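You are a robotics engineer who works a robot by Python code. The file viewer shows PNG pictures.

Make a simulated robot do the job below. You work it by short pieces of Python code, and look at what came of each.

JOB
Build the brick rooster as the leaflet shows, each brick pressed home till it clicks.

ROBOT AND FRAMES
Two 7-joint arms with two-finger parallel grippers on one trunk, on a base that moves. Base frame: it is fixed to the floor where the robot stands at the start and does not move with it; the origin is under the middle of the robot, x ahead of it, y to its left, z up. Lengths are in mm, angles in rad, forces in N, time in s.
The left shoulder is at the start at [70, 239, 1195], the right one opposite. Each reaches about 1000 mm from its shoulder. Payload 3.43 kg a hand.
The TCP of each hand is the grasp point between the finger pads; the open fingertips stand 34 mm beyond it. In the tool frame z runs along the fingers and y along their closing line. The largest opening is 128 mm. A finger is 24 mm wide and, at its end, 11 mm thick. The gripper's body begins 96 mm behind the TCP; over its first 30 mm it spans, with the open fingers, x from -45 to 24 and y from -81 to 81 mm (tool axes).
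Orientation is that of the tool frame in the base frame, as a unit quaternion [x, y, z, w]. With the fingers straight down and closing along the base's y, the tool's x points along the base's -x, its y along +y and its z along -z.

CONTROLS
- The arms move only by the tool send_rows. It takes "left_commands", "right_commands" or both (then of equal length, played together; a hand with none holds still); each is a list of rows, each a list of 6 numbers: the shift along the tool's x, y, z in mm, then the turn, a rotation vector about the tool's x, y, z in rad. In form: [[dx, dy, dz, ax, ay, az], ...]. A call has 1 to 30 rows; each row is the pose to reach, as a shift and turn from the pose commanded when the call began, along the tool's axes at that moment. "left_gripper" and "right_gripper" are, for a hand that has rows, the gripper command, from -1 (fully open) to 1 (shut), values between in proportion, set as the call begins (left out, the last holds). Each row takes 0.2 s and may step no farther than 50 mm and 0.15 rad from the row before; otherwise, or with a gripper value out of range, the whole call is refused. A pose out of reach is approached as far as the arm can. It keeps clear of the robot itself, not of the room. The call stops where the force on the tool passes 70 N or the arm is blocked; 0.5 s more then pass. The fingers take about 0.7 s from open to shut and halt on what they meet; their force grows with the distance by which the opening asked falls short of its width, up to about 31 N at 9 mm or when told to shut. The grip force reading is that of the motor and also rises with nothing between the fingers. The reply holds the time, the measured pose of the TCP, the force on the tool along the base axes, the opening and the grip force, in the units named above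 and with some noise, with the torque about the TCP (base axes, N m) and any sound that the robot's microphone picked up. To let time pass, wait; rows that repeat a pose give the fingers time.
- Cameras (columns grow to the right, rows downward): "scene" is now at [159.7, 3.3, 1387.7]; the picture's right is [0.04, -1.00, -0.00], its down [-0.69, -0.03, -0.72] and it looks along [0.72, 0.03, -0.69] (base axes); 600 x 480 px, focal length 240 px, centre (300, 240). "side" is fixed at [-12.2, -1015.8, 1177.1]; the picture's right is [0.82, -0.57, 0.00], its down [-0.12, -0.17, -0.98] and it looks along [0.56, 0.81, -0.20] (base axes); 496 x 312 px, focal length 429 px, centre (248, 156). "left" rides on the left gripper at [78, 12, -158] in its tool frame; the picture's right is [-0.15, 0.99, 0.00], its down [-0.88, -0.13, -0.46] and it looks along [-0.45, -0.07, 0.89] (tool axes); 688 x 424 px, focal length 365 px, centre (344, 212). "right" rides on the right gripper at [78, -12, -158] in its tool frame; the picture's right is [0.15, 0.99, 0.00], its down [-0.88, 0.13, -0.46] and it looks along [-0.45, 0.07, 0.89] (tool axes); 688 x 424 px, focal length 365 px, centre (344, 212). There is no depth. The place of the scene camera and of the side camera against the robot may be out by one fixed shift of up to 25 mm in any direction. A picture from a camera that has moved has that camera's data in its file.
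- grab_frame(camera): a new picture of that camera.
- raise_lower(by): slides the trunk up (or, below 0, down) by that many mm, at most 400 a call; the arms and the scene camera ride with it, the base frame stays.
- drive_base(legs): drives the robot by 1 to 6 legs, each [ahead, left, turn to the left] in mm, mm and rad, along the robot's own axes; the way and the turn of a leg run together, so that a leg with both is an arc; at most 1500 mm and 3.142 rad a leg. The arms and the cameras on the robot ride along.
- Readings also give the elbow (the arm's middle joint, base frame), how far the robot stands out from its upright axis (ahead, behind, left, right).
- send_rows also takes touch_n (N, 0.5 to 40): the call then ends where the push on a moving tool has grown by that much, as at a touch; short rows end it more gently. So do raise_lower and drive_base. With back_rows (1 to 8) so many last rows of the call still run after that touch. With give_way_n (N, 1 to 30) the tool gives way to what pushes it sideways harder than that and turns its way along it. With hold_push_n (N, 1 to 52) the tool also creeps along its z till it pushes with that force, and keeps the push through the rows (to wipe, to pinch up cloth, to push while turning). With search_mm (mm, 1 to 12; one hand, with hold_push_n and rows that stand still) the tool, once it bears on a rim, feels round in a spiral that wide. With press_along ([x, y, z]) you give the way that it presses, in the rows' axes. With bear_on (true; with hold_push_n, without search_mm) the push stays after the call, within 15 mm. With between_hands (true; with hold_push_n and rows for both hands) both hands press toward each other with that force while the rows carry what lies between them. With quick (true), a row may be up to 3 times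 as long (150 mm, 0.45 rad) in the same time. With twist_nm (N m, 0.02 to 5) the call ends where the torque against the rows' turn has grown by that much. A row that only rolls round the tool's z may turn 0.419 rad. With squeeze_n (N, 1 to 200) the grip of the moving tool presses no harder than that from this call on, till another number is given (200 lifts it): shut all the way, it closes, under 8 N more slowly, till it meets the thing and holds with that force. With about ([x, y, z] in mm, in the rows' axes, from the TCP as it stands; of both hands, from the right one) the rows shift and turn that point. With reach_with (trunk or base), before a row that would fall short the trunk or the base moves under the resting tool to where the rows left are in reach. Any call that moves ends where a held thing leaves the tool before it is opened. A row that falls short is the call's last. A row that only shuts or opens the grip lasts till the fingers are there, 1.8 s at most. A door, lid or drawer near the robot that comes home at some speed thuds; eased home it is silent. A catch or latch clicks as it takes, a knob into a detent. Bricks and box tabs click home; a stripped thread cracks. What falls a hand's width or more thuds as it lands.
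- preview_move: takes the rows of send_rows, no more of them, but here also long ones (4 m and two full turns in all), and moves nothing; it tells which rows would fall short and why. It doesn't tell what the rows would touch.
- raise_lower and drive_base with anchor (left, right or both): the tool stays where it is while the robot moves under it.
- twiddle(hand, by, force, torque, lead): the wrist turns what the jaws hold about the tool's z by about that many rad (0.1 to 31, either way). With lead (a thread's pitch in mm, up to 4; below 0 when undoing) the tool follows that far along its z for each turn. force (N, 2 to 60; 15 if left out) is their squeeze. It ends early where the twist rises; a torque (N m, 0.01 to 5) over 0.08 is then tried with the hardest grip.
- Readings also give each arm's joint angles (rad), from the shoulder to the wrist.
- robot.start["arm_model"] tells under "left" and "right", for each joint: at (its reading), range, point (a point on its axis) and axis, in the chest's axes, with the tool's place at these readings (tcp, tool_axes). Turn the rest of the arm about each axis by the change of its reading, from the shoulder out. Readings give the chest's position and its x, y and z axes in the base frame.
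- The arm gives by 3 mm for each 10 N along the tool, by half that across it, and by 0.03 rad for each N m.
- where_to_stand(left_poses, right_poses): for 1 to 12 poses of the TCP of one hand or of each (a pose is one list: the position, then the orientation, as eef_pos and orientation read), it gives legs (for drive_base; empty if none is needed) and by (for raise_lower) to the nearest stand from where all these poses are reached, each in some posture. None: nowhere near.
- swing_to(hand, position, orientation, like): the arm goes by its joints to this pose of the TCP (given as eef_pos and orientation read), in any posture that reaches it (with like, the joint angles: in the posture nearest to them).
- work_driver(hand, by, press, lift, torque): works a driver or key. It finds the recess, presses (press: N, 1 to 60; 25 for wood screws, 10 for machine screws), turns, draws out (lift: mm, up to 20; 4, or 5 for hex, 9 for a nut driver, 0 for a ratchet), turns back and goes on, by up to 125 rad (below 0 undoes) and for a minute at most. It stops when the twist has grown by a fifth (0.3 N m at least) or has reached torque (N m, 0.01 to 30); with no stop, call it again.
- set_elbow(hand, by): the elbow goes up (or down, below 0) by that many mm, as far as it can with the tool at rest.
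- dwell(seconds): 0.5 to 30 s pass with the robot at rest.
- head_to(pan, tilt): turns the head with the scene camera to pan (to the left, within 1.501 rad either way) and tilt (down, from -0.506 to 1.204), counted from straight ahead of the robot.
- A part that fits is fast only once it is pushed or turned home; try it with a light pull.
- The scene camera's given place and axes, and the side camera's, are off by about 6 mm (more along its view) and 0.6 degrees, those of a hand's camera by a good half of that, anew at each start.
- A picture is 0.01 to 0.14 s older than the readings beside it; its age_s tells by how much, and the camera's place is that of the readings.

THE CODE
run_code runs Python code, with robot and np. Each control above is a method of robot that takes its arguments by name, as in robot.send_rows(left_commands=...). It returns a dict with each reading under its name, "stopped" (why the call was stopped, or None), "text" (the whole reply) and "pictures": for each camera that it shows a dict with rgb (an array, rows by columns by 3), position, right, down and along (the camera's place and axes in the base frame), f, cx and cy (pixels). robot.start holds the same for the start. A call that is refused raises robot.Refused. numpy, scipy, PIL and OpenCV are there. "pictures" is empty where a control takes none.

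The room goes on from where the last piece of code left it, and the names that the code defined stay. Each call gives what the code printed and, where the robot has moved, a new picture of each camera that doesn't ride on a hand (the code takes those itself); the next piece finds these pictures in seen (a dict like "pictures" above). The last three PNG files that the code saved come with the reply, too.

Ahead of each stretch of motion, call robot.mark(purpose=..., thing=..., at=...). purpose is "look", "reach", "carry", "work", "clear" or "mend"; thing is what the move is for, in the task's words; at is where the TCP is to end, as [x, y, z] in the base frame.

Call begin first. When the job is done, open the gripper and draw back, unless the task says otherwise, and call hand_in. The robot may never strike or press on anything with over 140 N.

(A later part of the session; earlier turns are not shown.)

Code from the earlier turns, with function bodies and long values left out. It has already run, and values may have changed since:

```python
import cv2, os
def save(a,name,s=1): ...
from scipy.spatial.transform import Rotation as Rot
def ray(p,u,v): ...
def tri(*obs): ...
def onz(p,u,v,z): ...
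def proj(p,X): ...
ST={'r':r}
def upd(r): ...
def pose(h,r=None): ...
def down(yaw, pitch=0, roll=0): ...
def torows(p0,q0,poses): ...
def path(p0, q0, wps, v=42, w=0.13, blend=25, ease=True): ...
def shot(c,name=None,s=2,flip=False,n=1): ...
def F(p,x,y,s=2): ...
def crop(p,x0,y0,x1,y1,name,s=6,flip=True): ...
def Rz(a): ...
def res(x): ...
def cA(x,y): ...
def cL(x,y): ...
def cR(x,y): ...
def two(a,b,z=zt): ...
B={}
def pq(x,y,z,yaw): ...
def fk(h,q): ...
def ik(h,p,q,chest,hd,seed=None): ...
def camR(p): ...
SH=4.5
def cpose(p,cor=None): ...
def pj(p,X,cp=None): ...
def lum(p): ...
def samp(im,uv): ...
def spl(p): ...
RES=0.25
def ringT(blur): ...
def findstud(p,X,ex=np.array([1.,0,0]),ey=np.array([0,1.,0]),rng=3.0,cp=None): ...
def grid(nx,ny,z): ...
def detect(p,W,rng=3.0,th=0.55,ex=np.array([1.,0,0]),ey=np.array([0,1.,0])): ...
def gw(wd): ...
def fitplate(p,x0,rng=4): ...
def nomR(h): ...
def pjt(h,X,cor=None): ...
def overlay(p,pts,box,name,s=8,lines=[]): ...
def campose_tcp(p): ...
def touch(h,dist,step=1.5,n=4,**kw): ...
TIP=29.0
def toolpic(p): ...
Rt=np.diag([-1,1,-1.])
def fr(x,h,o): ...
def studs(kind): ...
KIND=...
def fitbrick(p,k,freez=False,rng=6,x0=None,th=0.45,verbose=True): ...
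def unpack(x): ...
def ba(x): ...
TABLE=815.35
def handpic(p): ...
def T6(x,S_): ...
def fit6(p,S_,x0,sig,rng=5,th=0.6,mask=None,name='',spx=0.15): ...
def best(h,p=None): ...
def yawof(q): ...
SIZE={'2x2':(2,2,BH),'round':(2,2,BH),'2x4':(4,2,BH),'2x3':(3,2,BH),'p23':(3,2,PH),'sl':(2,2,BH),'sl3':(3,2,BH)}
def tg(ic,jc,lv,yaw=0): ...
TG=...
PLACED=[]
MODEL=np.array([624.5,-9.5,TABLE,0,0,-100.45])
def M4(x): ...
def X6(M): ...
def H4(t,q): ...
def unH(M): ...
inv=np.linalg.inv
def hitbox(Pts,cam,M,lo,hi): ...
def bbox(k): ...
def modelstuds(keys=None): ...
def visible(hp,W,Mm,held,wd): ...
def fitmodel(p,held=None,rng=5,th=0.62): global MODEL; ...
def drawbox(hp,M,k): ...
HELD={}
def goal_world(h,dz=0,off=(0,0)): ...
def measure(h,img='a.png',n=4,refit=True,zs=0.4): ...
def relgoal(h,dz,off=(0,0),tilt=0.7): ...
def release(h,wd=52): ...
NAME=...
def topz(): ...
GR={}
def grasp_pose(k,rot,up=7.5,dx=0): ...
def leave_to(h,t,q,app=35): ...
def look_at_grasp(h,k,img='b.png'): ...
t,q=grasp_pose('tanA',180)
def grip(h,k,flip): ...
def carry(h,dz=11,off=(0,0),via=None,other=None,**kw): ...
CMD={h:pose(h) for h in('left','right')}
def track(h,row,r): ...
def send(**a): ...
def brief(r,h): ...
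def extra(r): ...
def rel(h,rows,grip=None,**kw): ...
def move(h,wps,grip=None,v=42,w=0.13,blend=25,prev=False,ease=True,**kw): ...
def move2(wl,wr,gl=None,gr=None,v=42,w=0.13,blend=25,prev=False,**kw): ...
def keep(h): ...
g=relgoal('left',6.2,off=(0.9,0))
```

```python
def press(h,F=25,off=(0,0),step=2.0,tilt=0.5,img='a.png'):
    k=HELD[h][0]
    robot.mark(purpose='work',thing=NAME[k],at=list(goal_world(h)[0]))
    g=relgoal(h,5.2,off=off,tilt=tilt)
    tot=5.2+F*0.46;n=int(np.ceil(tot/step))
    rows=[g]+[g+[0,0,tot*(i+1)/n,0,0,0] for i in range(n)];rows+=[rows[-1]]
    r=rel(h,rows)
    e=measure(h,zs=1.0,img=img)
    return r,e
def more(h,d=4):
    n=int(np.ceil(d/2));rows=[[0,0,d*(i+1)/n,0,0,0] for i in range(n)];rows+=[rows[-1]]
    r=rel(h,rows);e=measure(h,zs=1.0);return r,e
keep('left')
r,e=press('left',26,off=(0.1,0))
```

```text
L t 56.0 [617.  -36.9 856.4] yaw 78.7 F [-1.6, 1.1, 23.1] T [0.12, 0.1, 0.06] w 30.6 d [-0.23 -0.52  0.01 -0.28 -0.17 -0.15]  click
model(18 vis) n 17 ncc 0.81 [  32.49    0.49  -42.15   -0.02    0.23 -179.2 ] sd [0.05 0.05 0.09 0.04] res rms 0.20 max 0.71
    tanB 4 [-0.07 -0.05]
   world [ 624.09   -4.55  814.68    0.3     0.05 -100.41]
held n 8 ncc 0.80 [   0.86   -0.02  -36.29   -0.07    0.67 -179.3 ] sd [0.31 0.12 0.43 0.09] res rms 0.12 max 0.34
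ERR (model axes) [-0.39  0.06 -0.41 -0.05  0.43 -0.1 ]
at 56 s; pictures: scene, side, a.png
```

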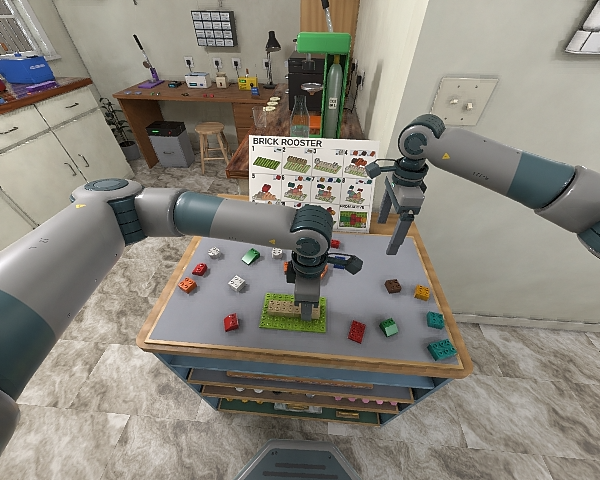

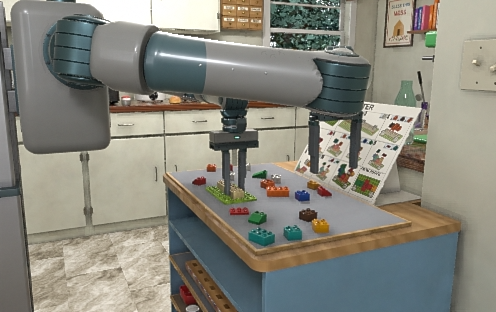

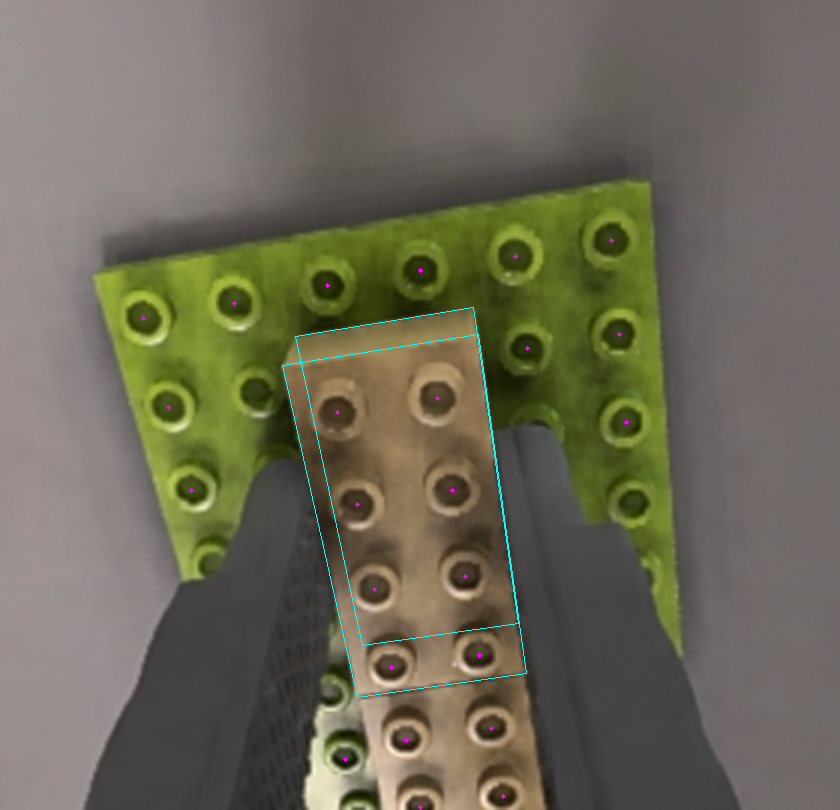

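```python
def reach(h,k,rot,up=7.5,dx=0,wd=52,other=None,pre=20,img='b.png',**kw):
    t,q=grasp_pose(k,rot,up,dx);robot.mark(purpose='reach',thing=NAME[k],at=list(t))
    t=t+[0,0,pre];p0,q0=CMD[h]
    zs=max(topz()+TIP+16,TABLE+23.7+TIP+22)
    near=np.linalg.norm(p0[:2]-MODEL[:2])<110
    w=[]
    if near:
        w=[(np.r_[p0[:2],max(zs,p0[2]+25)+6],q0)]
        if zs>t[2]+40:
            d=t[:2]-p0[:2];L=np.linalg.norm(d);f=min(0.8,110/L)
            w.append((np.r_[p0[:2]+d*f,zs+6],q0*Rot.from_rotvec((q0.inv()*q).as_rotvec()*f)))
    w+=[(t+[0,0,22],q),(t,q)]
    if other is None: r=move(h,w,grip=gw(wd),blend=16,**kw)
    elif h=='left': r=move2(w,other,gl=gw(wd),blend=16,**kw)
    else: r=move2(other,w,gr=gw(wd),blend=16,**kw)
    return look_at_grasp(h,k,img)
def carry(h,dz=14,off=(0,0),other=None,img='a.png',**kw):
    k=HELD[h][0];t,q=goal_world(h,dz,off);p0,q0=CMD[h]
    robot.mark(purpose='carry',thing=NAME[k],at=list(goal_world(h)[0]))
    below=-HELD[h][1][2]
    z1=TABLE+23.7+below+20;z2=max(topz()+below+20,t[2]+16,z1)
    w=[(np.r_[p0[:2],z1+6],q0)]
    if z2>z1+12:
        d=t[:2]-p0[:2];L=np.linalg.norm(d);f=max(0.1,1-120/L)
        w.append((np.r_[p0[:2]+d*f,z2+4],q0*Rot.from_rotvec((q0.inv()*q).as_rotvec()*f)))
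    w+=[(np.r_[t[:2],z2+2],q),(t,q)]
    if other is None: move(h,w,blend=12,**kw)
    elif h=='left': move2(w,other,blend=12,**kw)
    else: move2(other,w,blend=12,**kw)
    e=measure(h,img=img);keep(h);return e
def align(h,dz=6.8,off=(0,0),img='a.png'):
    g=relgoal(h,dz,off=off)
    if g[2]>14: rows=[g*[.8,.8,.12,.8,.8,.8],g*[1,1,.5,1,1,1],g*[1,1,.85,1,1,1],g]
    else: rows=[g*[.8,.8,.5,.8,.8,.8],g]
    rel(h,rows);e=measure(h,img=img);keep(h);return e
def press(h,F=25,off=(0,0),step=2.0,tilt=0.5,img='a.png'):
    k=HELD[h][0]
    robot.mark(purpose='work',thing=NAME[k],at=list(goal_world(h)[0]))
    g=relgoal(h,6.0,off=off,tilt=tilt)
    tot=5.0+F*0.46;n=int(np.ceil(tot/step))
    rows=[g,g+[0,0,1,0,0,0]]+[g+[0,0,1+tot*(i+1)/n,0,0,0] for i in range(n)];rows+=[rows[-1]]
    r=rel(h,rows)
    e=measure(h,zs=1.0,img=img)
    return r,e
release('left')
x=reach('left','rndB',0)
```

```text
L t 56.8 [617.  -36.9 856.5] yaw 78.7 F [-1.8, 1.1, 2.5] T [-0.01, -0.05, 0.05] w 30.6 d [-0.23 -0.52  0.01 -0.28 -0.17 -0.15]  
L t 57.4 [617.2 -38.1 856.9] yaw 78.7 F [0.19, -0.19, 0.84] T [-0.03, -0.03, 0.0] w 51.7 d [ 0.28  0.27  1.03 -0.31 -0.21  0.01]  
L t 60.8 [840.8 219.6 871. ] yaw 134.6 F [0.4, 0.1, 0.1] T [0.01, 0.03, -0.02] w 51.7 d [ 1.14 -0.69 -0.85 -0.3  -0.12 -0.22]  
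at grasp n 4 ncc 0.78 [  2.42  -0.25 -55.9   -0.15  -0.24  -0.61] sd [0.26 0.11 0.56 0.29] res rms 0.14 max 0.24
at 61 s; pictures: scene, side, b.png
```

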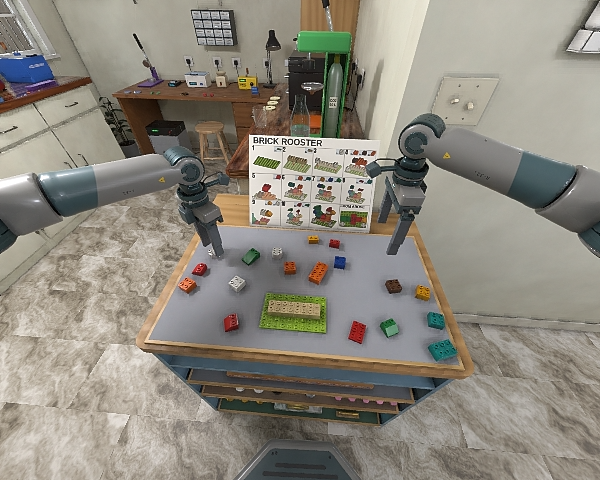

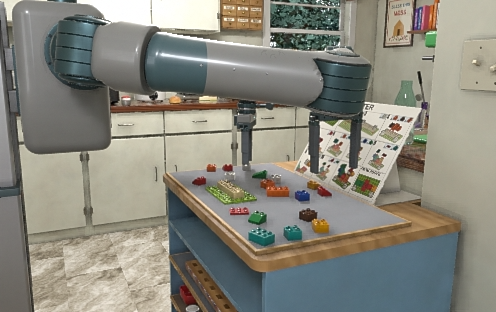

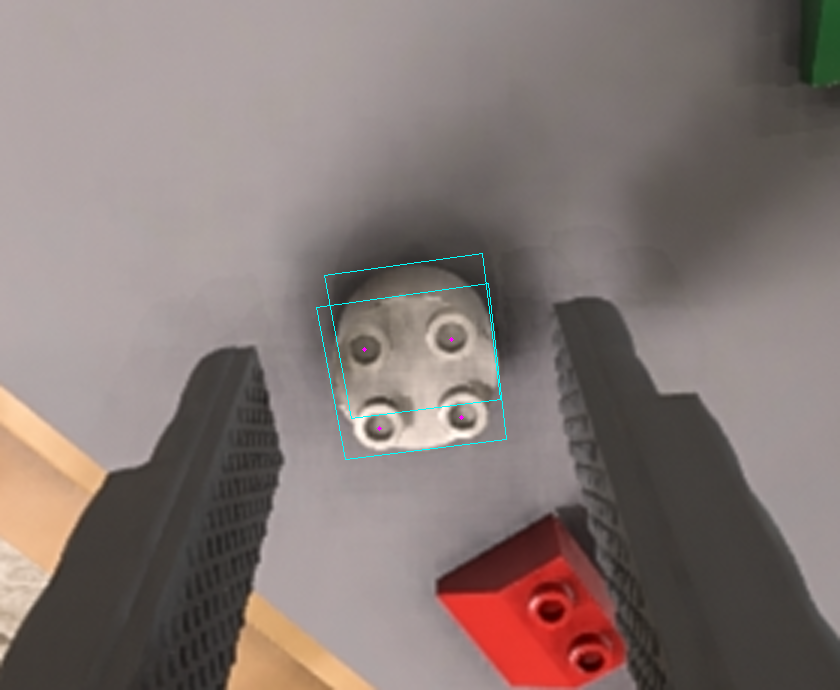

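```python
grip('left','rndB',-90)
print(HELD, yawof(goal_world('left')[1]))
e=carry('left',dz=30,off=(0,-2.5))
```

```text
L t 61.6 [839.9 222.6 853.1] yaw 134.1 F [-0.1, -0.2, 0.2] T [0.0, 0.02, -0.02] w 51.7 d [ 1.47  0.61  0.87 -0.09 -0.04 -0.03]  
pre-close n 4 ncc 0.77 [  0.12   0.79 -37.05  -0.01   0.02   0.12] sd [0.25 0.11 0.49 0.25] res rms 0.27 max 0.53
L t 62.6 [841.1 222.4 852.9] yaw 134.0 F [-0.21, 0.06, -0.23] T [0.01, 0.0, 0.01] w 30.2 d [ 2.3   0.25  0.45 -0.13  0.12 -0.13]  
{'left': ('rndB', array([  0.12,   0.  , -37.05,   0.  ,   0.  ,   0.  ]), -90)} 169.5812698041726
L t 65.2 [601.8  64.8 888.1] yaw 169.7 F [0.5, 0.7, -0.4] T [0.01, 0.04, 0.01] w 30.2 d [ 0.03  0.61 -0.7  -0.11  0.01  0.09]  
model(45 vis) n 42 ncc 0.87 [-34.27  63.89 -71.74   0.06  -0.08  89.81] sd [0.02 0.03 0.07 0.02] res rms 0.15 max 0.57
    tanB 8 [0.03 0.02]    tanA 8 [-0.01  0.1 ]
   world [ 623.47   -4.26  816.3     0.03   -0.14 -100.5 ]
held n 3 ncc 0.59 [  0.66  -0.12 -36.99   0.1   -0.72   0.33] sd [0.4  0.14 0.39 0.37] res rms 0.35 max 0.70
ERR (model axes) [ 0.15 -3.11 28.48  0.02 -0.77  0.52]
at 65 s; pictures: scene, side, a.png
```

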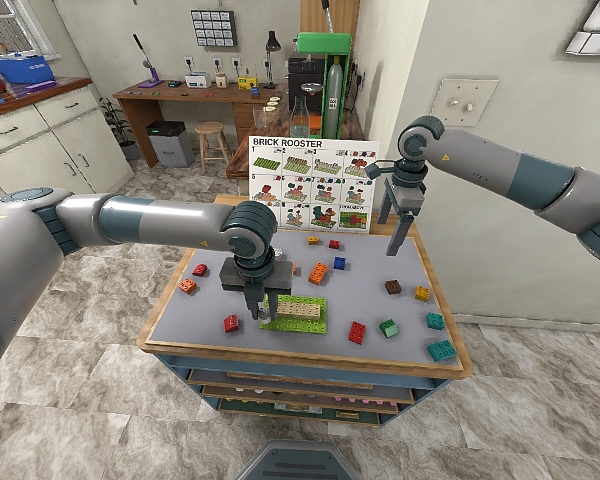

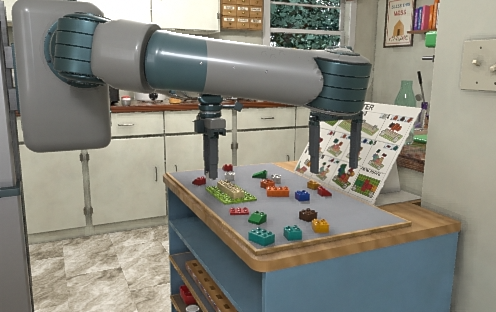

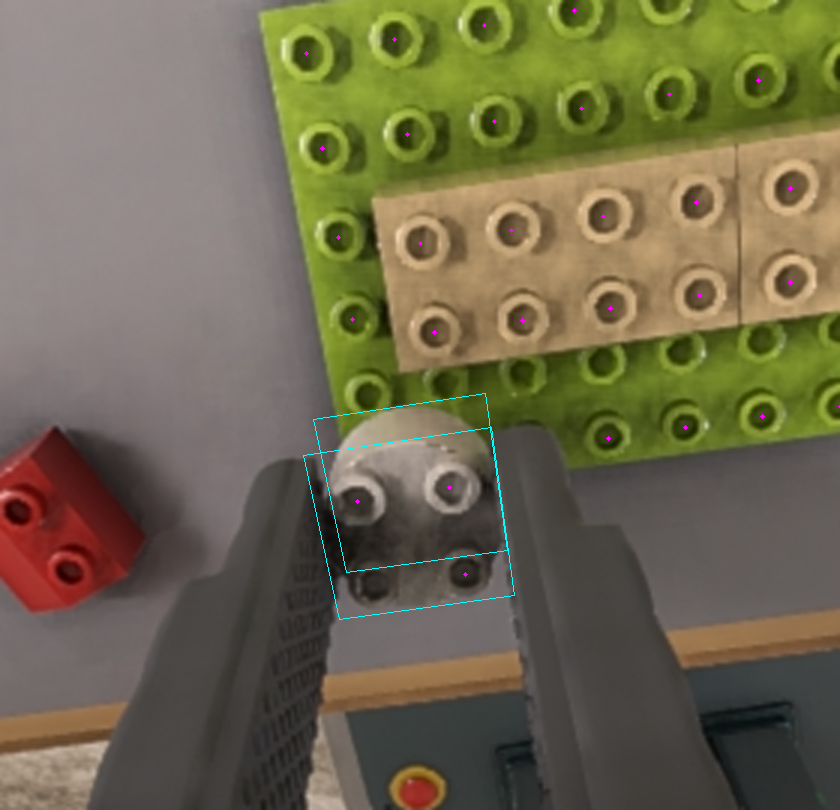

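```python
def findstud(p,X,ex=np.array([1.,0,0]),ey=np.array([0,1.,0]),rng=3.0,cp=None):
    cp=cp or cpose(p);uv=pj(p,X,cp)
    if not(5<uv[0]<p['rgb'].shape[1]-5 and 5<uv[1]<p['rgb'].shape[0]-5): return None
    d=(X-cp[0])@cp[1][:,2];t,m=ringT(0.6*d/p['f'])
    n=24+int(rng/RES);g=np.arange(-n-16,n+17)*RES;a,b=np.meshgrid(g,g)
    im=np.log(np.maximum(samp(spl(p),pj(p,X+a[...,None]*ex+b[...,None]*ey,cp)),0)+8).astype(np.float32)
    im=im-cv2.GaussianBlur(im,(0,0),2.2/RES);im=(100*0.3*np.tanh(im/0.3))[16:-16,16:-16].copy()
    t=t-cv2.GaussianBlur(np.pad(t,24,constant_values=0.1),(0,0),2.2/RES)[24:-24,24:-24]
    t0=(t-(t*m).sum()/m.sum())*m;t0/=np.linalg.norm(t0)
    s1=cv2.matchTemplate(im,t0,cv2.TM_CCORR);sm=cv2.matchTemplate(im,m,cv2.TM_CCORR);sq=cv2.matchTemplate(im*im,m,cv2.TM_CCORR)
    c=s1/np.sqrt(np.maximum(sq-sm*sm/m.sum(),1e-3)+m.sum()*3)
    i,j=np.unravel_index(c.argmax(),c.shape)
    if min(i,j)==0 or max(i,j)==c.shape[0]-1: return None
    di=(c[i-1,j]-c[i+1,j])/(2*(c[i-1,j]-2*c[i,j]+c[i+1,j]));dj=(c[i,j-1]-c[i,j+1])/(2*(c[i,j-1]-2*c[i,j]+c[i,j+1]))
    k=c.shape[0]//2
    return pj(p,X+ex*(j+dj-k)*RES+ey*(i+di-k)*RES,cp),float(c[i,j])
def keep(h): pass
HELD['left']=('rndB',np.array([0.12,0,-37.05,0,0,0.1]),-90)
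e=measure('left',img=None)
e=align('left',off=(0,-1.8))
```

```text
model(45 vis) n 42 ncc 0.89 [-34.28  63.91 -71.76   0.08  -0.07  89.81] sd [0.02 0.03 0.07 0.02] res rms 0.14 max 0.53
    tanB 8 [0.03 0.04]    tanA 8 [-0.02  0.1 ]
   world [ 623.47   -4.28  816.29    0.05   -0.13 -100.5 ]
held n 4 ncc 0.71 [  0.57  -0.03 -37.34   0.22  -0.25   0.32] sd [0.3  0.15 0.43 0.35] res rms 0.65 max 1.69
ERR (model axes) [ 0.21 -3.01 28.15  0.15 -0.33  0.5 ]
L t 66.5 [603.2  64.4 866.3] yaw 169.0 F [-0.5, 0.4, -0.1] T [-0.01, 0.02, 0.02] w 30.2 d [ 0.19  0.12 -0.98 -0.08  0.16 -0.12]  
model(44 vis) n 41 ncc 0.89 [-33.4   63.81 -51.75   0.12   0.21  90.48] sd [0.02 0.03 0.06 0.02] res rms 0.15 max 0.55
    tanB 8 [0.05 0.04]    tanA 8 [-0.03  0.1 ]
   world [ 623.06   -4.83  814.57   -0.04    0.09 -100.57]
held n 4 ncc 0.74 [  0.62  -0.02 -37.25   0.2   -0.43   0.32] sd [0.3  0.15 0.4  0.35] res rms 0.57 max 1.46
ERR (model axes) [-0.16 -1.46  7.94  0.4  -0.55 -0.15]
at 66 s; pictures: scene, side, a.png
```

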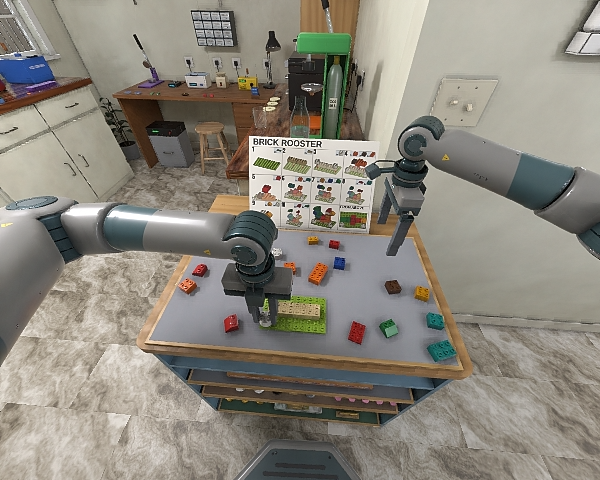

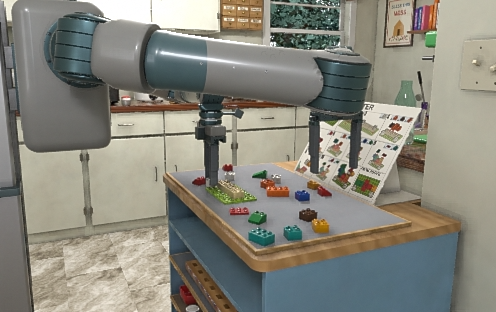

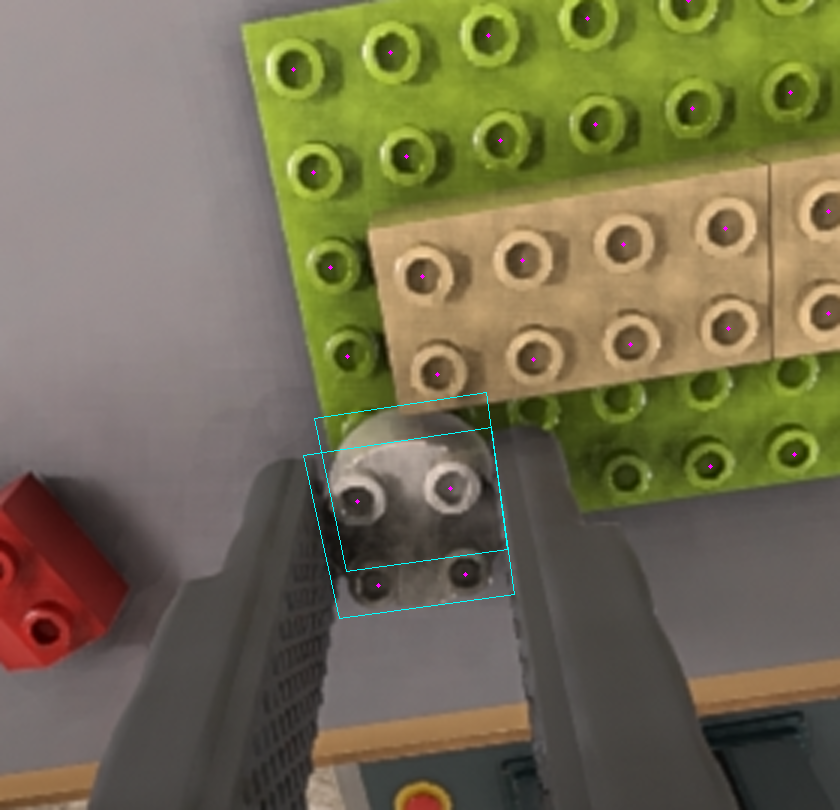

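```python
r,e=press('left',17,off=(0,-0.1))
```

```text
L t 68.7 [604.2  62.7 858.7] yaw 169.0 F [-3.9, 0.7, 14.9] T [0.1, 0.09, 0.03] w 29.9 d [ 0.19  0.12 -0.98 -0.08  0.16 -0.12]  click
model(44 vis) n 42 ncc 0.88 [-32.    63.5  -43.31   0.17   0.1   90.48] sd [0.02 0.03 0.06 0.02] res rms 0.14 max 0.49
    tanB 8 [0.04 0.08]    tanA 8 [-0.01  0.08]
   world [ 623.1    -5.54  814.94    0.03    0.08 -100.54]
held n 3 ncc 0.74 [  0.79  -0.28 -37.5    0.03  -0.39  -0.16] sd [0.46 0.14 0.78 0.32] res rms 0.17 max 0.27
ERR (model axes) [-0.06 -0.24 -0.61  0.13 -0.56 -0.63]
at 69 s; pictures: scene, side, a.png
```

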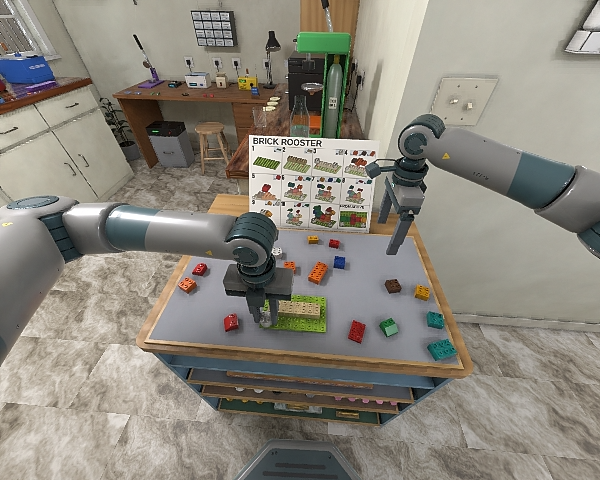

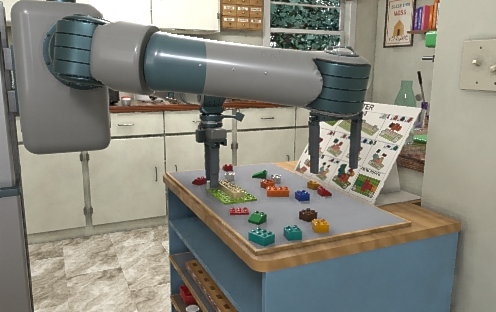

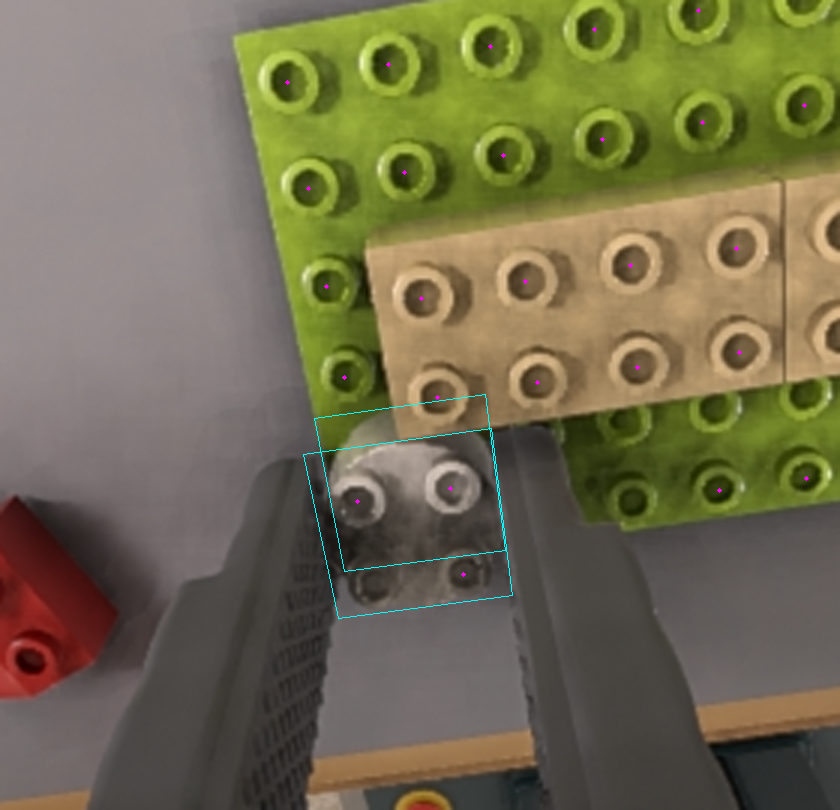

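```python
def release(h,wd=52):
    k=HELD[h][0];r=ST['r']
    Fv=np.array(r.get(h+'_mean force') or r[h+'_ft_force']);f=Fv[2]
    robot.mark(purpose='clear',thing=NAME[k],at=list(pose(h)[0]+[0,0,45]))
    d=max(0,(f-1.5)*0.45);s=CMD[h][1].inv().apply([Fv[0]*.12,Fv[1]*.12,d])
    r=rel(h,[np.r_[s*0.6,0,0,0],np.r_[s,0,0,0]])
    r=rel(h,[[0,0,0,0,0,0]],grip=gw(wd))
    PLACED.append(k);del HELD[h]
def reach_wps(h,k,rot,up=7.5,dx=0,pre=20):
    t,q=grasp_pose(k,rot,up,dx)
    t=t+[0,0,pre];p0,q0=CMD[h]
    zs=max(topz()+TIP+16,TABLE+23.7+TIP+22)
    near=np.linalg.norm(p0[:2]-MODEL[:2])<110
    w=[]
    if near:
        w=[(np.r_[p0[:2],max(zs,p0[2]+25)+6],q0)]
        if zs>t[2]+40:
            d=t[:2]-p0[:2];L=np.linalg.norm(d);f=min(0.8,110/L)
            w.append((np.r_[p0[:2]+d*f,zs+6],q0*Rot.from_rotvec((q0.inv()*q).as_rotvec()*f)))
    return w+[(t+[0,0,22],q),(t,q)]
release('left')
wl=reach_wps('left','orB',270);wr=reach_wps('right','rndA',-90)
robot.mark(purpose='reach',thing=NAME['rndA'],at=list(wr[-1][0]-[0,0,20]))
r=move2(wl,wr,gr=gw(52),blend=16)
x=look_at_grasp('left','orB','a.png')
x=look_at_grasp('right','rndA','b.png')
```

```text
L t 70.1 [604.2  64.1 858.5] yaw 169.0 F [-1.2, 0.4, 0.7] T [0.03, 0.02, 0.0] w 29.9 d [ 0.35  0.15  1.19 -0.01  0.2  -0.25]  
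L t 70.8 [604.1  64.4 858.5] yaw 169.0 F [0.2, -0.14, 0.7] T [0.04, -0.02, 0.02] w 52.2 d [ 0.16  0.41  0.89  0.    0.27 -0.2 ]  
L t 74.9 [728.  277.1 872.9] yaw 143.9 F [-0.2, -0.6, 0.0] T [0.01, -0.04, 0.03] w 52.2 d [ 0.51  1.2   1.05 -0.18 -0.18  0.16]  
R t 74.9 [823.9  28.6 873.1] yaw 174.0 F [0.3, -0.5, -0.6] T [0.01, -0.02, 0.03] w 51.9 d [ 1.57 -0.98  1.25 -0.1   0.23  0.24]  
at grasp n 4 ncc 0.89 [  1.14  -0.12 -57.52  -0.26   0.06  89.48] sd [0.23 0.1  0.5  0.25] res rms 0.11 max 0.18
at grasp n 4 ncc 0.84 [  2.52  -1.37 -59.21   0.26   0.05  90.2 ] sd [0.23 0.1  0.5  0.26] res rms 0.10 max 0.21
at 75 s; pictures: scene, side, a.png, b.png
```

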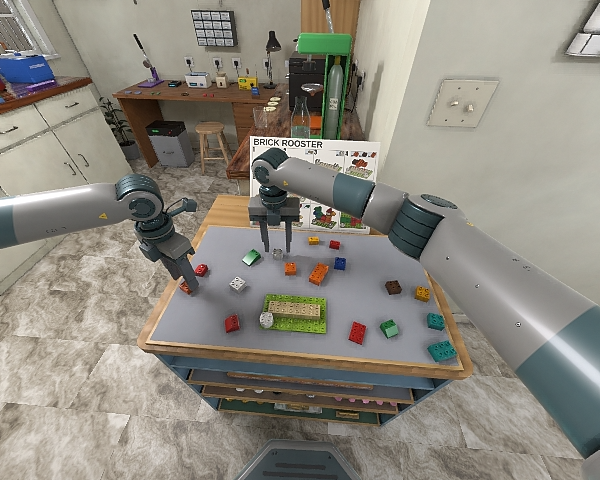

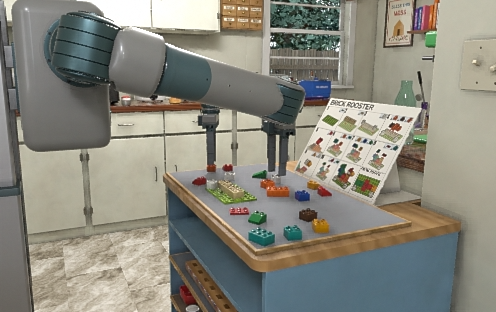

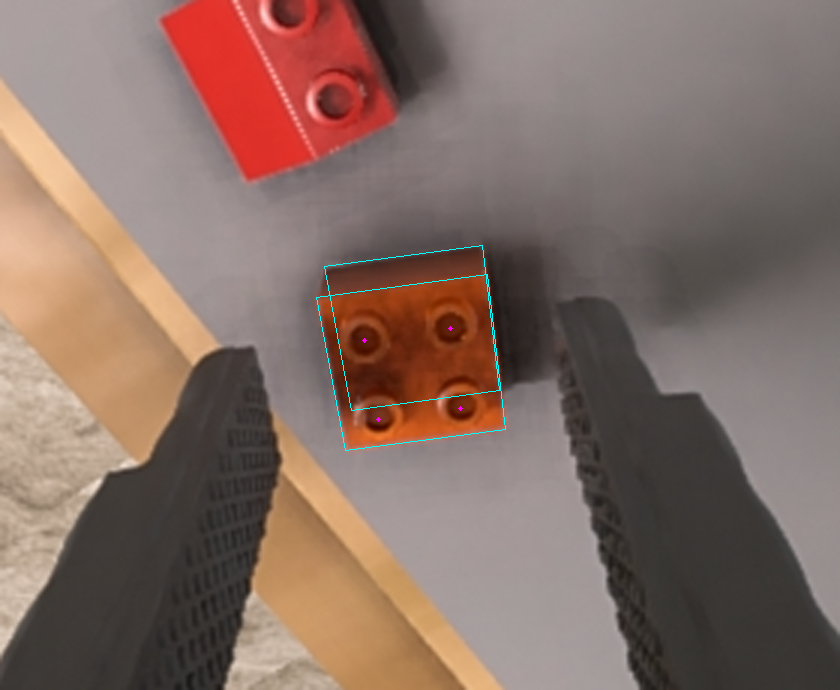

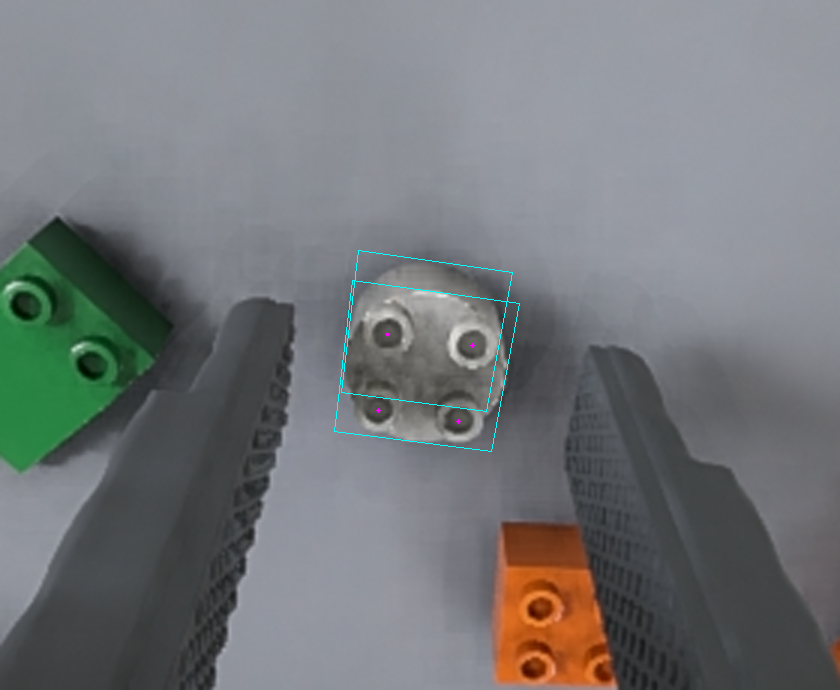

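```python
grip('right','rndA',0)
print(HELD, yawof(goal_world('right')[1]))
e=carry('right',dz=30,off=(0,-2.5),img=None)
if np.abs(e[:2]).max()<7: e=align('right',off=(0,-1.8))
```

```text
R t 75.9 [820.3  31.6 851.6] yaw 173.9 F [0.1, 0.5, -0.4] T [0.02, -0.01, 0.05] w 51.9 d [-0.04  0.64  2.14 -0.08  0.19 -0.12]  
pre-close n 4 ncc 0.86 [ -0.92   0.86 -36.72   0.01  -0.01  90.08] sd [0.19 0.1  0.35 0.23] res rms 0.11 max 0.25
R t 76.7 [821.2  31.  851.7] yaw 174.0 F [-0.03, -0.01, 0.14] T [0.0, -0.01, 0.01] w 30.3 d [ 0.87 -0.12  1.71 -0.06  0.26  0.02]  
{'right': ('rndA', array([ -0.92,   0.  , -36.72,   0.  ,   0.  ,  90.  ]), 0)} 169.46490579284972
R t 79.1 [577.7 -58.5 890.8] yaw 169.6 F [-0.6, 0.6, -0.7] T [-0.02, -0.03, 0.0] w 30.3 d [ 1.01  3.03  2.33 -0.09  0.24  0.09]  
model(47 vis) n 45 ncc 0.90 [-35.47 -62.63 -76.5    0.32  -0.2   89.99] sd [0.03 0.03 0.08 0.02] res rms 0.14 max 0.41
    tanB 8 [0.1  0.07]    tanA 8 [-0.02  0.04]    rndB 4 [-0.08 -0.25]
   world [ 624.12   -4.27  814.83    0.13   -0.31 -100.46]
held n 4 ncc 0.74 [  0.36  -0.1  -36.71  -0.29  -0.19  90.02] sd [0.24 0.21 0.37 0.3 ] res rms 0.21 max 0.36
ERR (model axes) [-1.33 -3.6  33.36 -0.61  0.01  0.03]
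R t 80.5 [579.5 -61.8 864.4] yaw 169.6 F [0.0, -0.7, 0.9] T [0.03, -0.01, 0.0] w 30.3 d [1.03 0.71 1.89 0.08 0.34 0.11]  
model(46 vis) n 43 ncc 0.90 [-34.28 -65.22 -50.09   0.32  -0.24  89.97] sd [0.02 0.03 0.07 0.02] res rms 0.15 max 0.58
    tanB 8 [0.12 0.07]    tanA 8 [-0.02  0.04]    rndB 4 [-0.2  -0.23]
   world [ 624.32   -3.93  815.19    0.09   -0.22 -100.43]
held n 4 ncc 0.77 [  0.36  -0.09 -36.71  -0.26  -0.19  90.03] sd [0.24 0.21 0.37 0.29] res rms 0.19 max 0.30
ERR (model axes) [ 1.2  -2.53  6.9  -0.58  0.05  0.05]
at 80 s; pictures: scene, side, a.png
```

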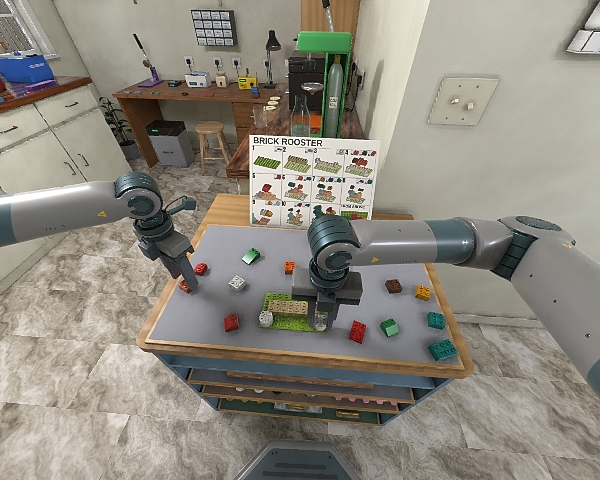

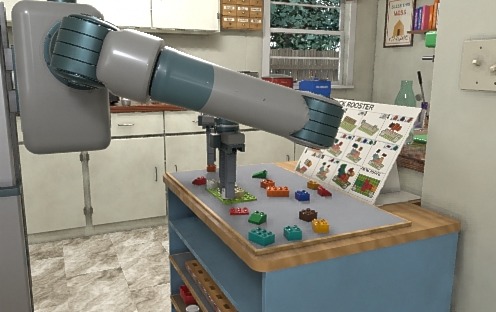

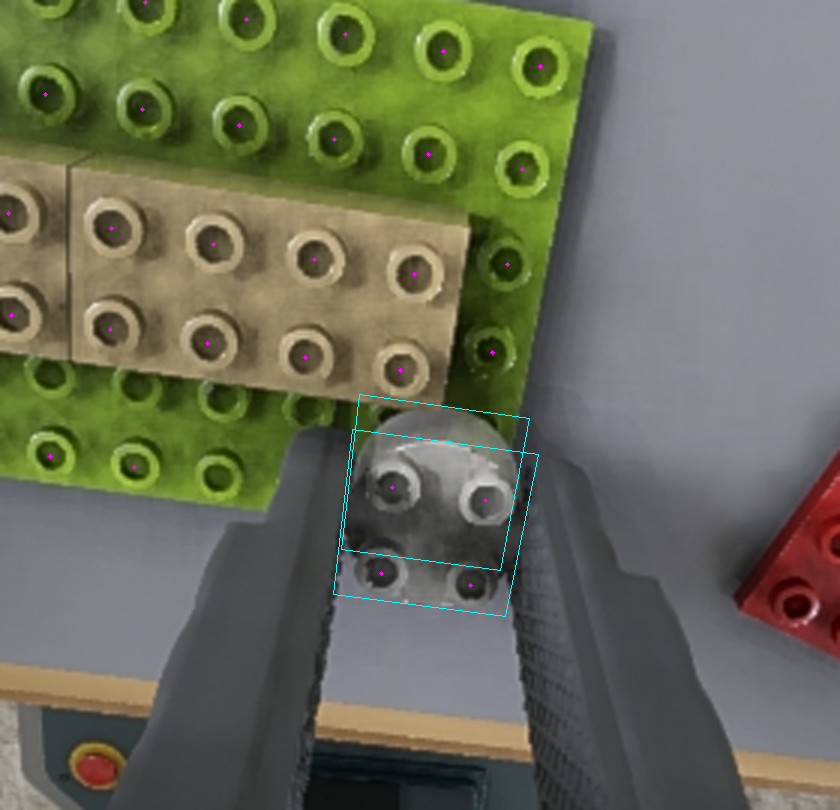

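```python
r,e=press('right',18,off=(0,-0.1))
```

```text
R t 82.5 [580.8 -61.9 855.9] yaw 169.4 F [-0.2, -1.5, 21.5] T [0.04, 0.08, 0.05] w 30.3 d [1.03 0.71 1.89 0.08 0.34 0.11]  click
model(46 vis) n 44 ncc 0.90 [-31.85 -63.92 -42.65  -0.16  -0.52  90.32] sd [0.02 0.03 0.06 0.02] res rms 0.16 max 0.73
    tanB 8 [0.12 0.09]    tanA 8 [-0.02  0.04]    rndB 4 [-0.21 -0.23]
   world [ 624.47   -5.32  814.69    0.19   -0.23 -100.27]
held n 4 ncc 0.72 [  0.33  -0.01 -36.47  -0.34  -0.13  90.02] sd [0.39 0.21 0.73 0.33] res rms 0.24 max 0.35
ERR (model axes) [-0.22 -0.55 -0.89 -0.18  0.39 -0.3 ]
at 83 s; pictures: scene, side, a.png
```

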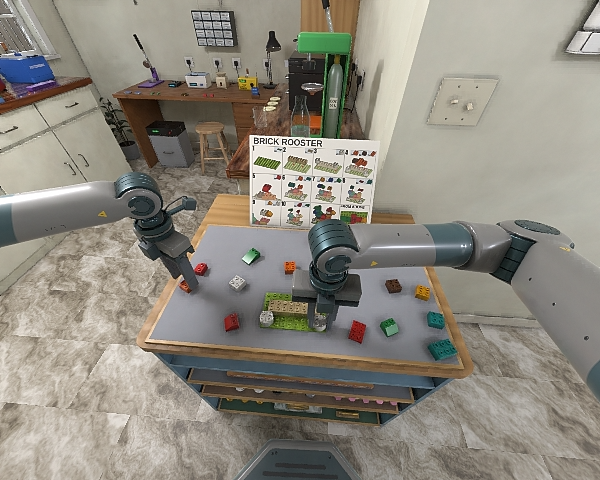

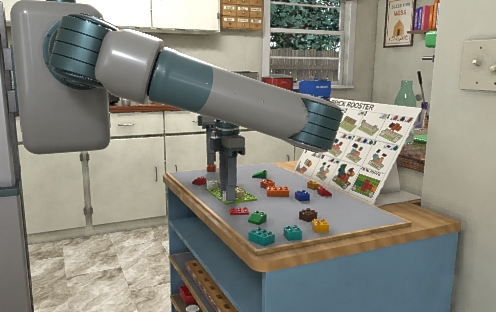

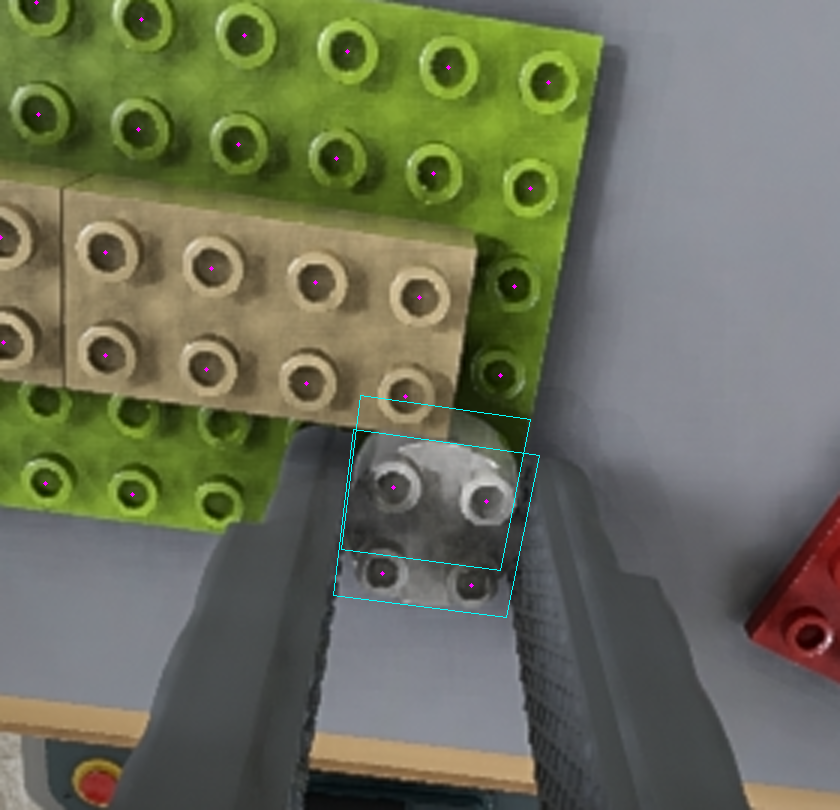

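```python
def reach(h,k,rot,up=7.5,dx=0,wd=52,img='b.png'):
    w=reach_wps(h,k,rot,up,dx);robot.mark(purpose='reach',thing=NAME[k],at=list(w[-1][0]-[0,0,20]))
    move(h,w,grip=gw(wd) if abs(ST['r'][h+'_grip_width']-wd)>2 else None,blend=16)
    return look_at_grasp(h,k,img)
release('right')
x=reach('right','or24',180)
```

```text
R t 83.6 [581.2 -62.6 857.7] yaw 169.2 F [0.5, -0.1, -0.7] T [-0.06, 0.04, -0.02] w 30.0 d [-0.06 -0.85  0.89  0.09 -0.18 -0.2 ]  
R t 84.1 [581.3 -62.7 858.2] yaw 169.2 F [0.28, 0.17, -0.29] T [0.01, 0.0, -0.02] w 52.2 d [ 0.06 -0.74  1.17 -0.03 -0.02 -0.16]  
R t 85.9 [736.  -87.2 870.5] yaw 146.0 F [0.3, -0.1, -0.2] T [0.04, -0.01, 0.02] w 52.2 d [-0.86 -1.75 -1.35  0.4   0.12  0.04]  
at grasp n 8 ncc 0.88 [   1.54   -2.46  -56.45   -0.24   -0.39 -179.99] sd [0.2  0.09 0.36 0.1 ] res rms 0.10 max 0.30
at 86 s; pictures: scene, side, b.png
```

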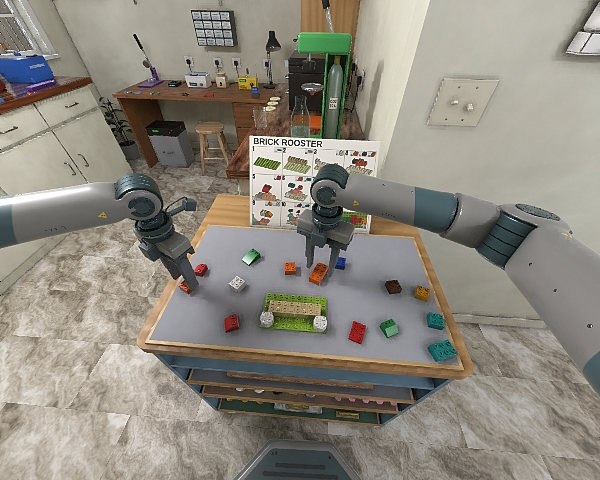

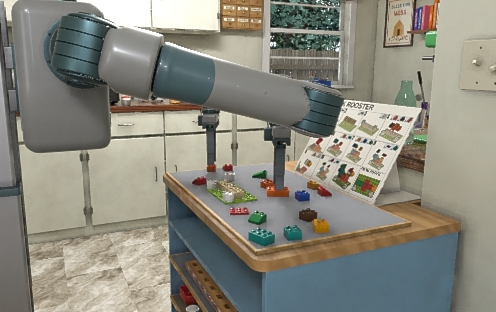

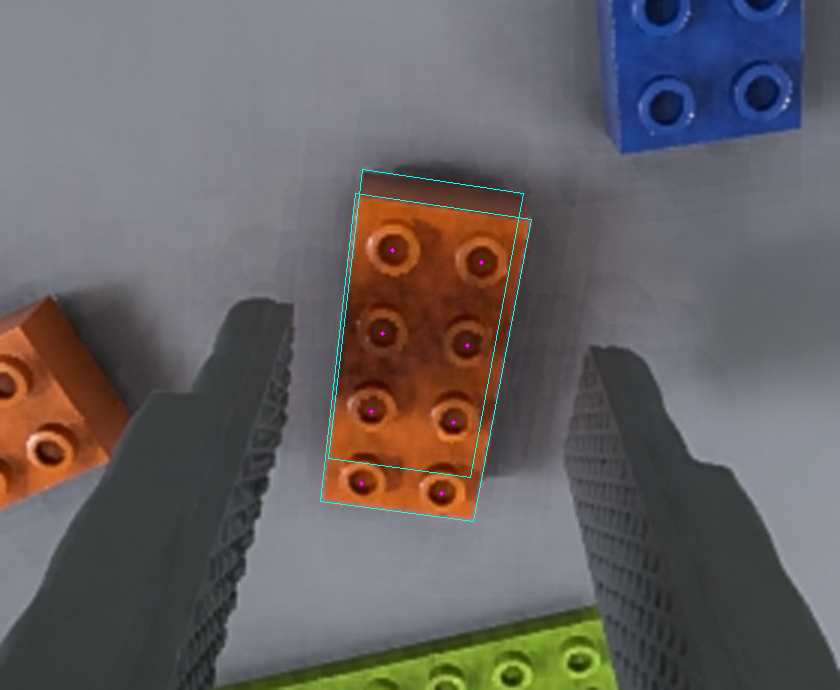

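```python
grip('right','or24',0)
print(HELD, yawof(goal_world('right')[1]))
e=carry('right',dz=16,img=None)
if np.abs(e[:2]).max()<7: e=align('right')
```

```text
R t 86.7 [737.7 -84.8 853.7] yaw 146.0 F [0.5, 0.0, -0.6] T [0.02, 0.0, 0.0] w 52.2 d [ 0.96 -1.84  2.13  0.28 -0.01  0.02]  
pre-close n 8 ncc 0.88 [  -0.25    0.11  -38.23    0.02   -0.2  -180.12] sd [0.25 0.09 0.39 0.1 ] res rms 0.16 max 0.43
R t 87.3 [737.6 -85.  853.3] yaw 146.0 F [0.24, -0.36, 0.12] T [0.04, 0.01, 0.0] w 30.5 d [ 0.62 -1.58  1.2   0.15  0.13  0.02]  
{'right': ('or24', array([  -0.25,    0.  ,  -38.23,    0.  ,    0.  , -180.  ]), 0)} 169.63126174083595
R t 89.2 [624.   -6.7 894.6] yaw 169.7 F [0.3, -0.2, -0.1] T [0.02, 0.0, -0.01] w 30.5 d [ 0.01 -1.93 -0.58  0.1  -0.12  0.04]  
model(28 vis) n 28 ncc 0.88 [ -0.29   0.52 -80.45   0.05  -0.35  89.91] sd [0.05 0.03 0.08 0.03] res rms 0.12 max 0.38
    tanB 4 [-0.04  0.09]    tanA 3 [0.27 0.07]    rndB 3 [ 0.04 -0.15]    rndA 1 [ 0.04 -0.01]
   world [ 624.4    -7.38  814.93    0.18   -0.23 -100.46]
held n 8 ncc 0.85 [   0.4     0.    -38.1    -0.21    0.43 -179.95] sd [0.25 0.13 0.33 0.1 ] res rms 0.15 max 0.32
ERR (model axes) [-0.25 -0.66 16.75  0.15  0.48  0.15]
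R t 90.4 [624.9  -4.6 884.3] yaw 169.7 F [-0.5, -0.5, -0.3] T [-0.02, -0.06, -0.01] w 30.5 d [ 0.27  0.99 -0.78  0.35 -0.06  0.18]  
model(27 vis) n 26 ncc 0.89 [  0.07   1.23 -70.19   0.14  -0.37  89.93] sd [0.04 0.03 0.08 0.03] res rms 0.14 max 0.38
    tanB 3 [0.01 0.07]    tanA 3 [0.21 0.12]    rndB 2 [ 0.05 -0.27]    rndA 1 [ 0.16 -0.02]
   world [ 624.04   -5.56  814.57    0.18   -0.16 -100.51]
held n 8 ncc 0.86 [   0.39    0.02  -38.07   -0.2     0.43 -179.94] sd [0.25 0.13 0.33 0.1 ] res rms 0.14 max 0.27
ERR (model axes) [-1.   -0.24  6.53  0.17  0.57  0.13]
at 90 s; pictures: scene, side, a.png
```

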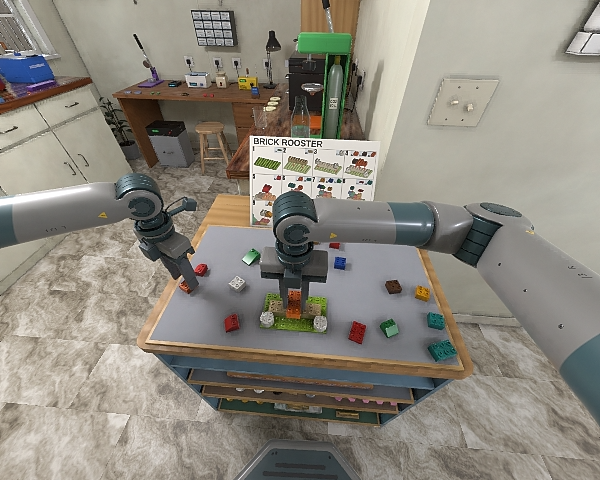

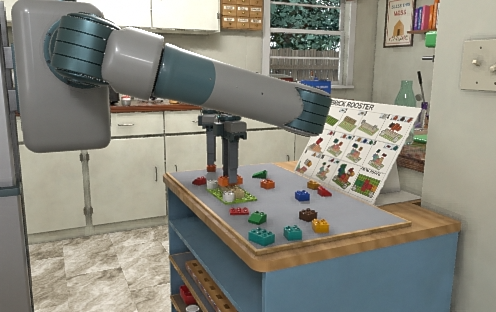

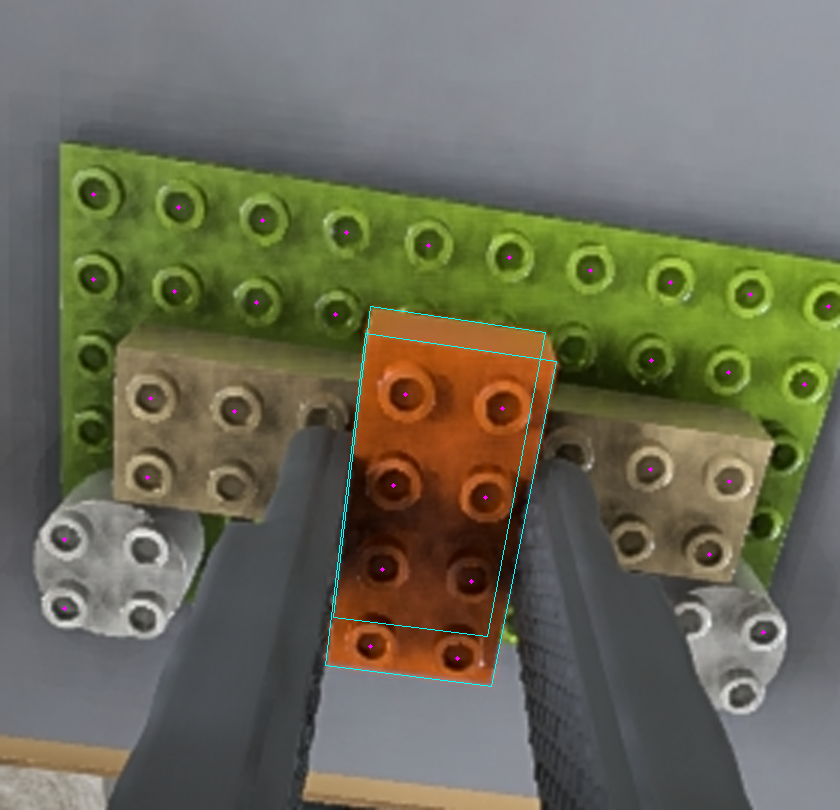

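```python
r,e=press('right',19)
```

```text
R t 92.5 [624.8  -7.3 879.2] yaw 169.7 F [-2.2, -3.4, 20.5] T [-0.05, 0.16, 0.01] w 30.5 d [ 0.27  0.99 -0.78  0.35 -0.06  0.18]  click
model(26 vis) n 26 ncc 0.89 [  0.01  -0.03 -63.47   0.02   0.03  89.93] sd [0.04 0.02 0.07 0.03] res rms 0.13 max 0.32
    tanB 3 [0.14 0.15]    tanA 2 [0.19 0.07]    rndB 3 [-0.06 -0.1 ]    rndA 1 [0.08 0.02]
   world [ 624.6    -6.32  815.05    0.19   -0.19 -100.48]
held n 8 ncc 0.87 [   0.28    0.01  -37.89   -0.16    0.32 -179.92] sd [0.32 0.13 0.45 0.09] res rms 0.13 max 0.28
ERR (model axes) [ 0.03 -0.25 -0.02 -0.19  0.34  0.15]
at 93 s; pictures: scene, side, a.png
```

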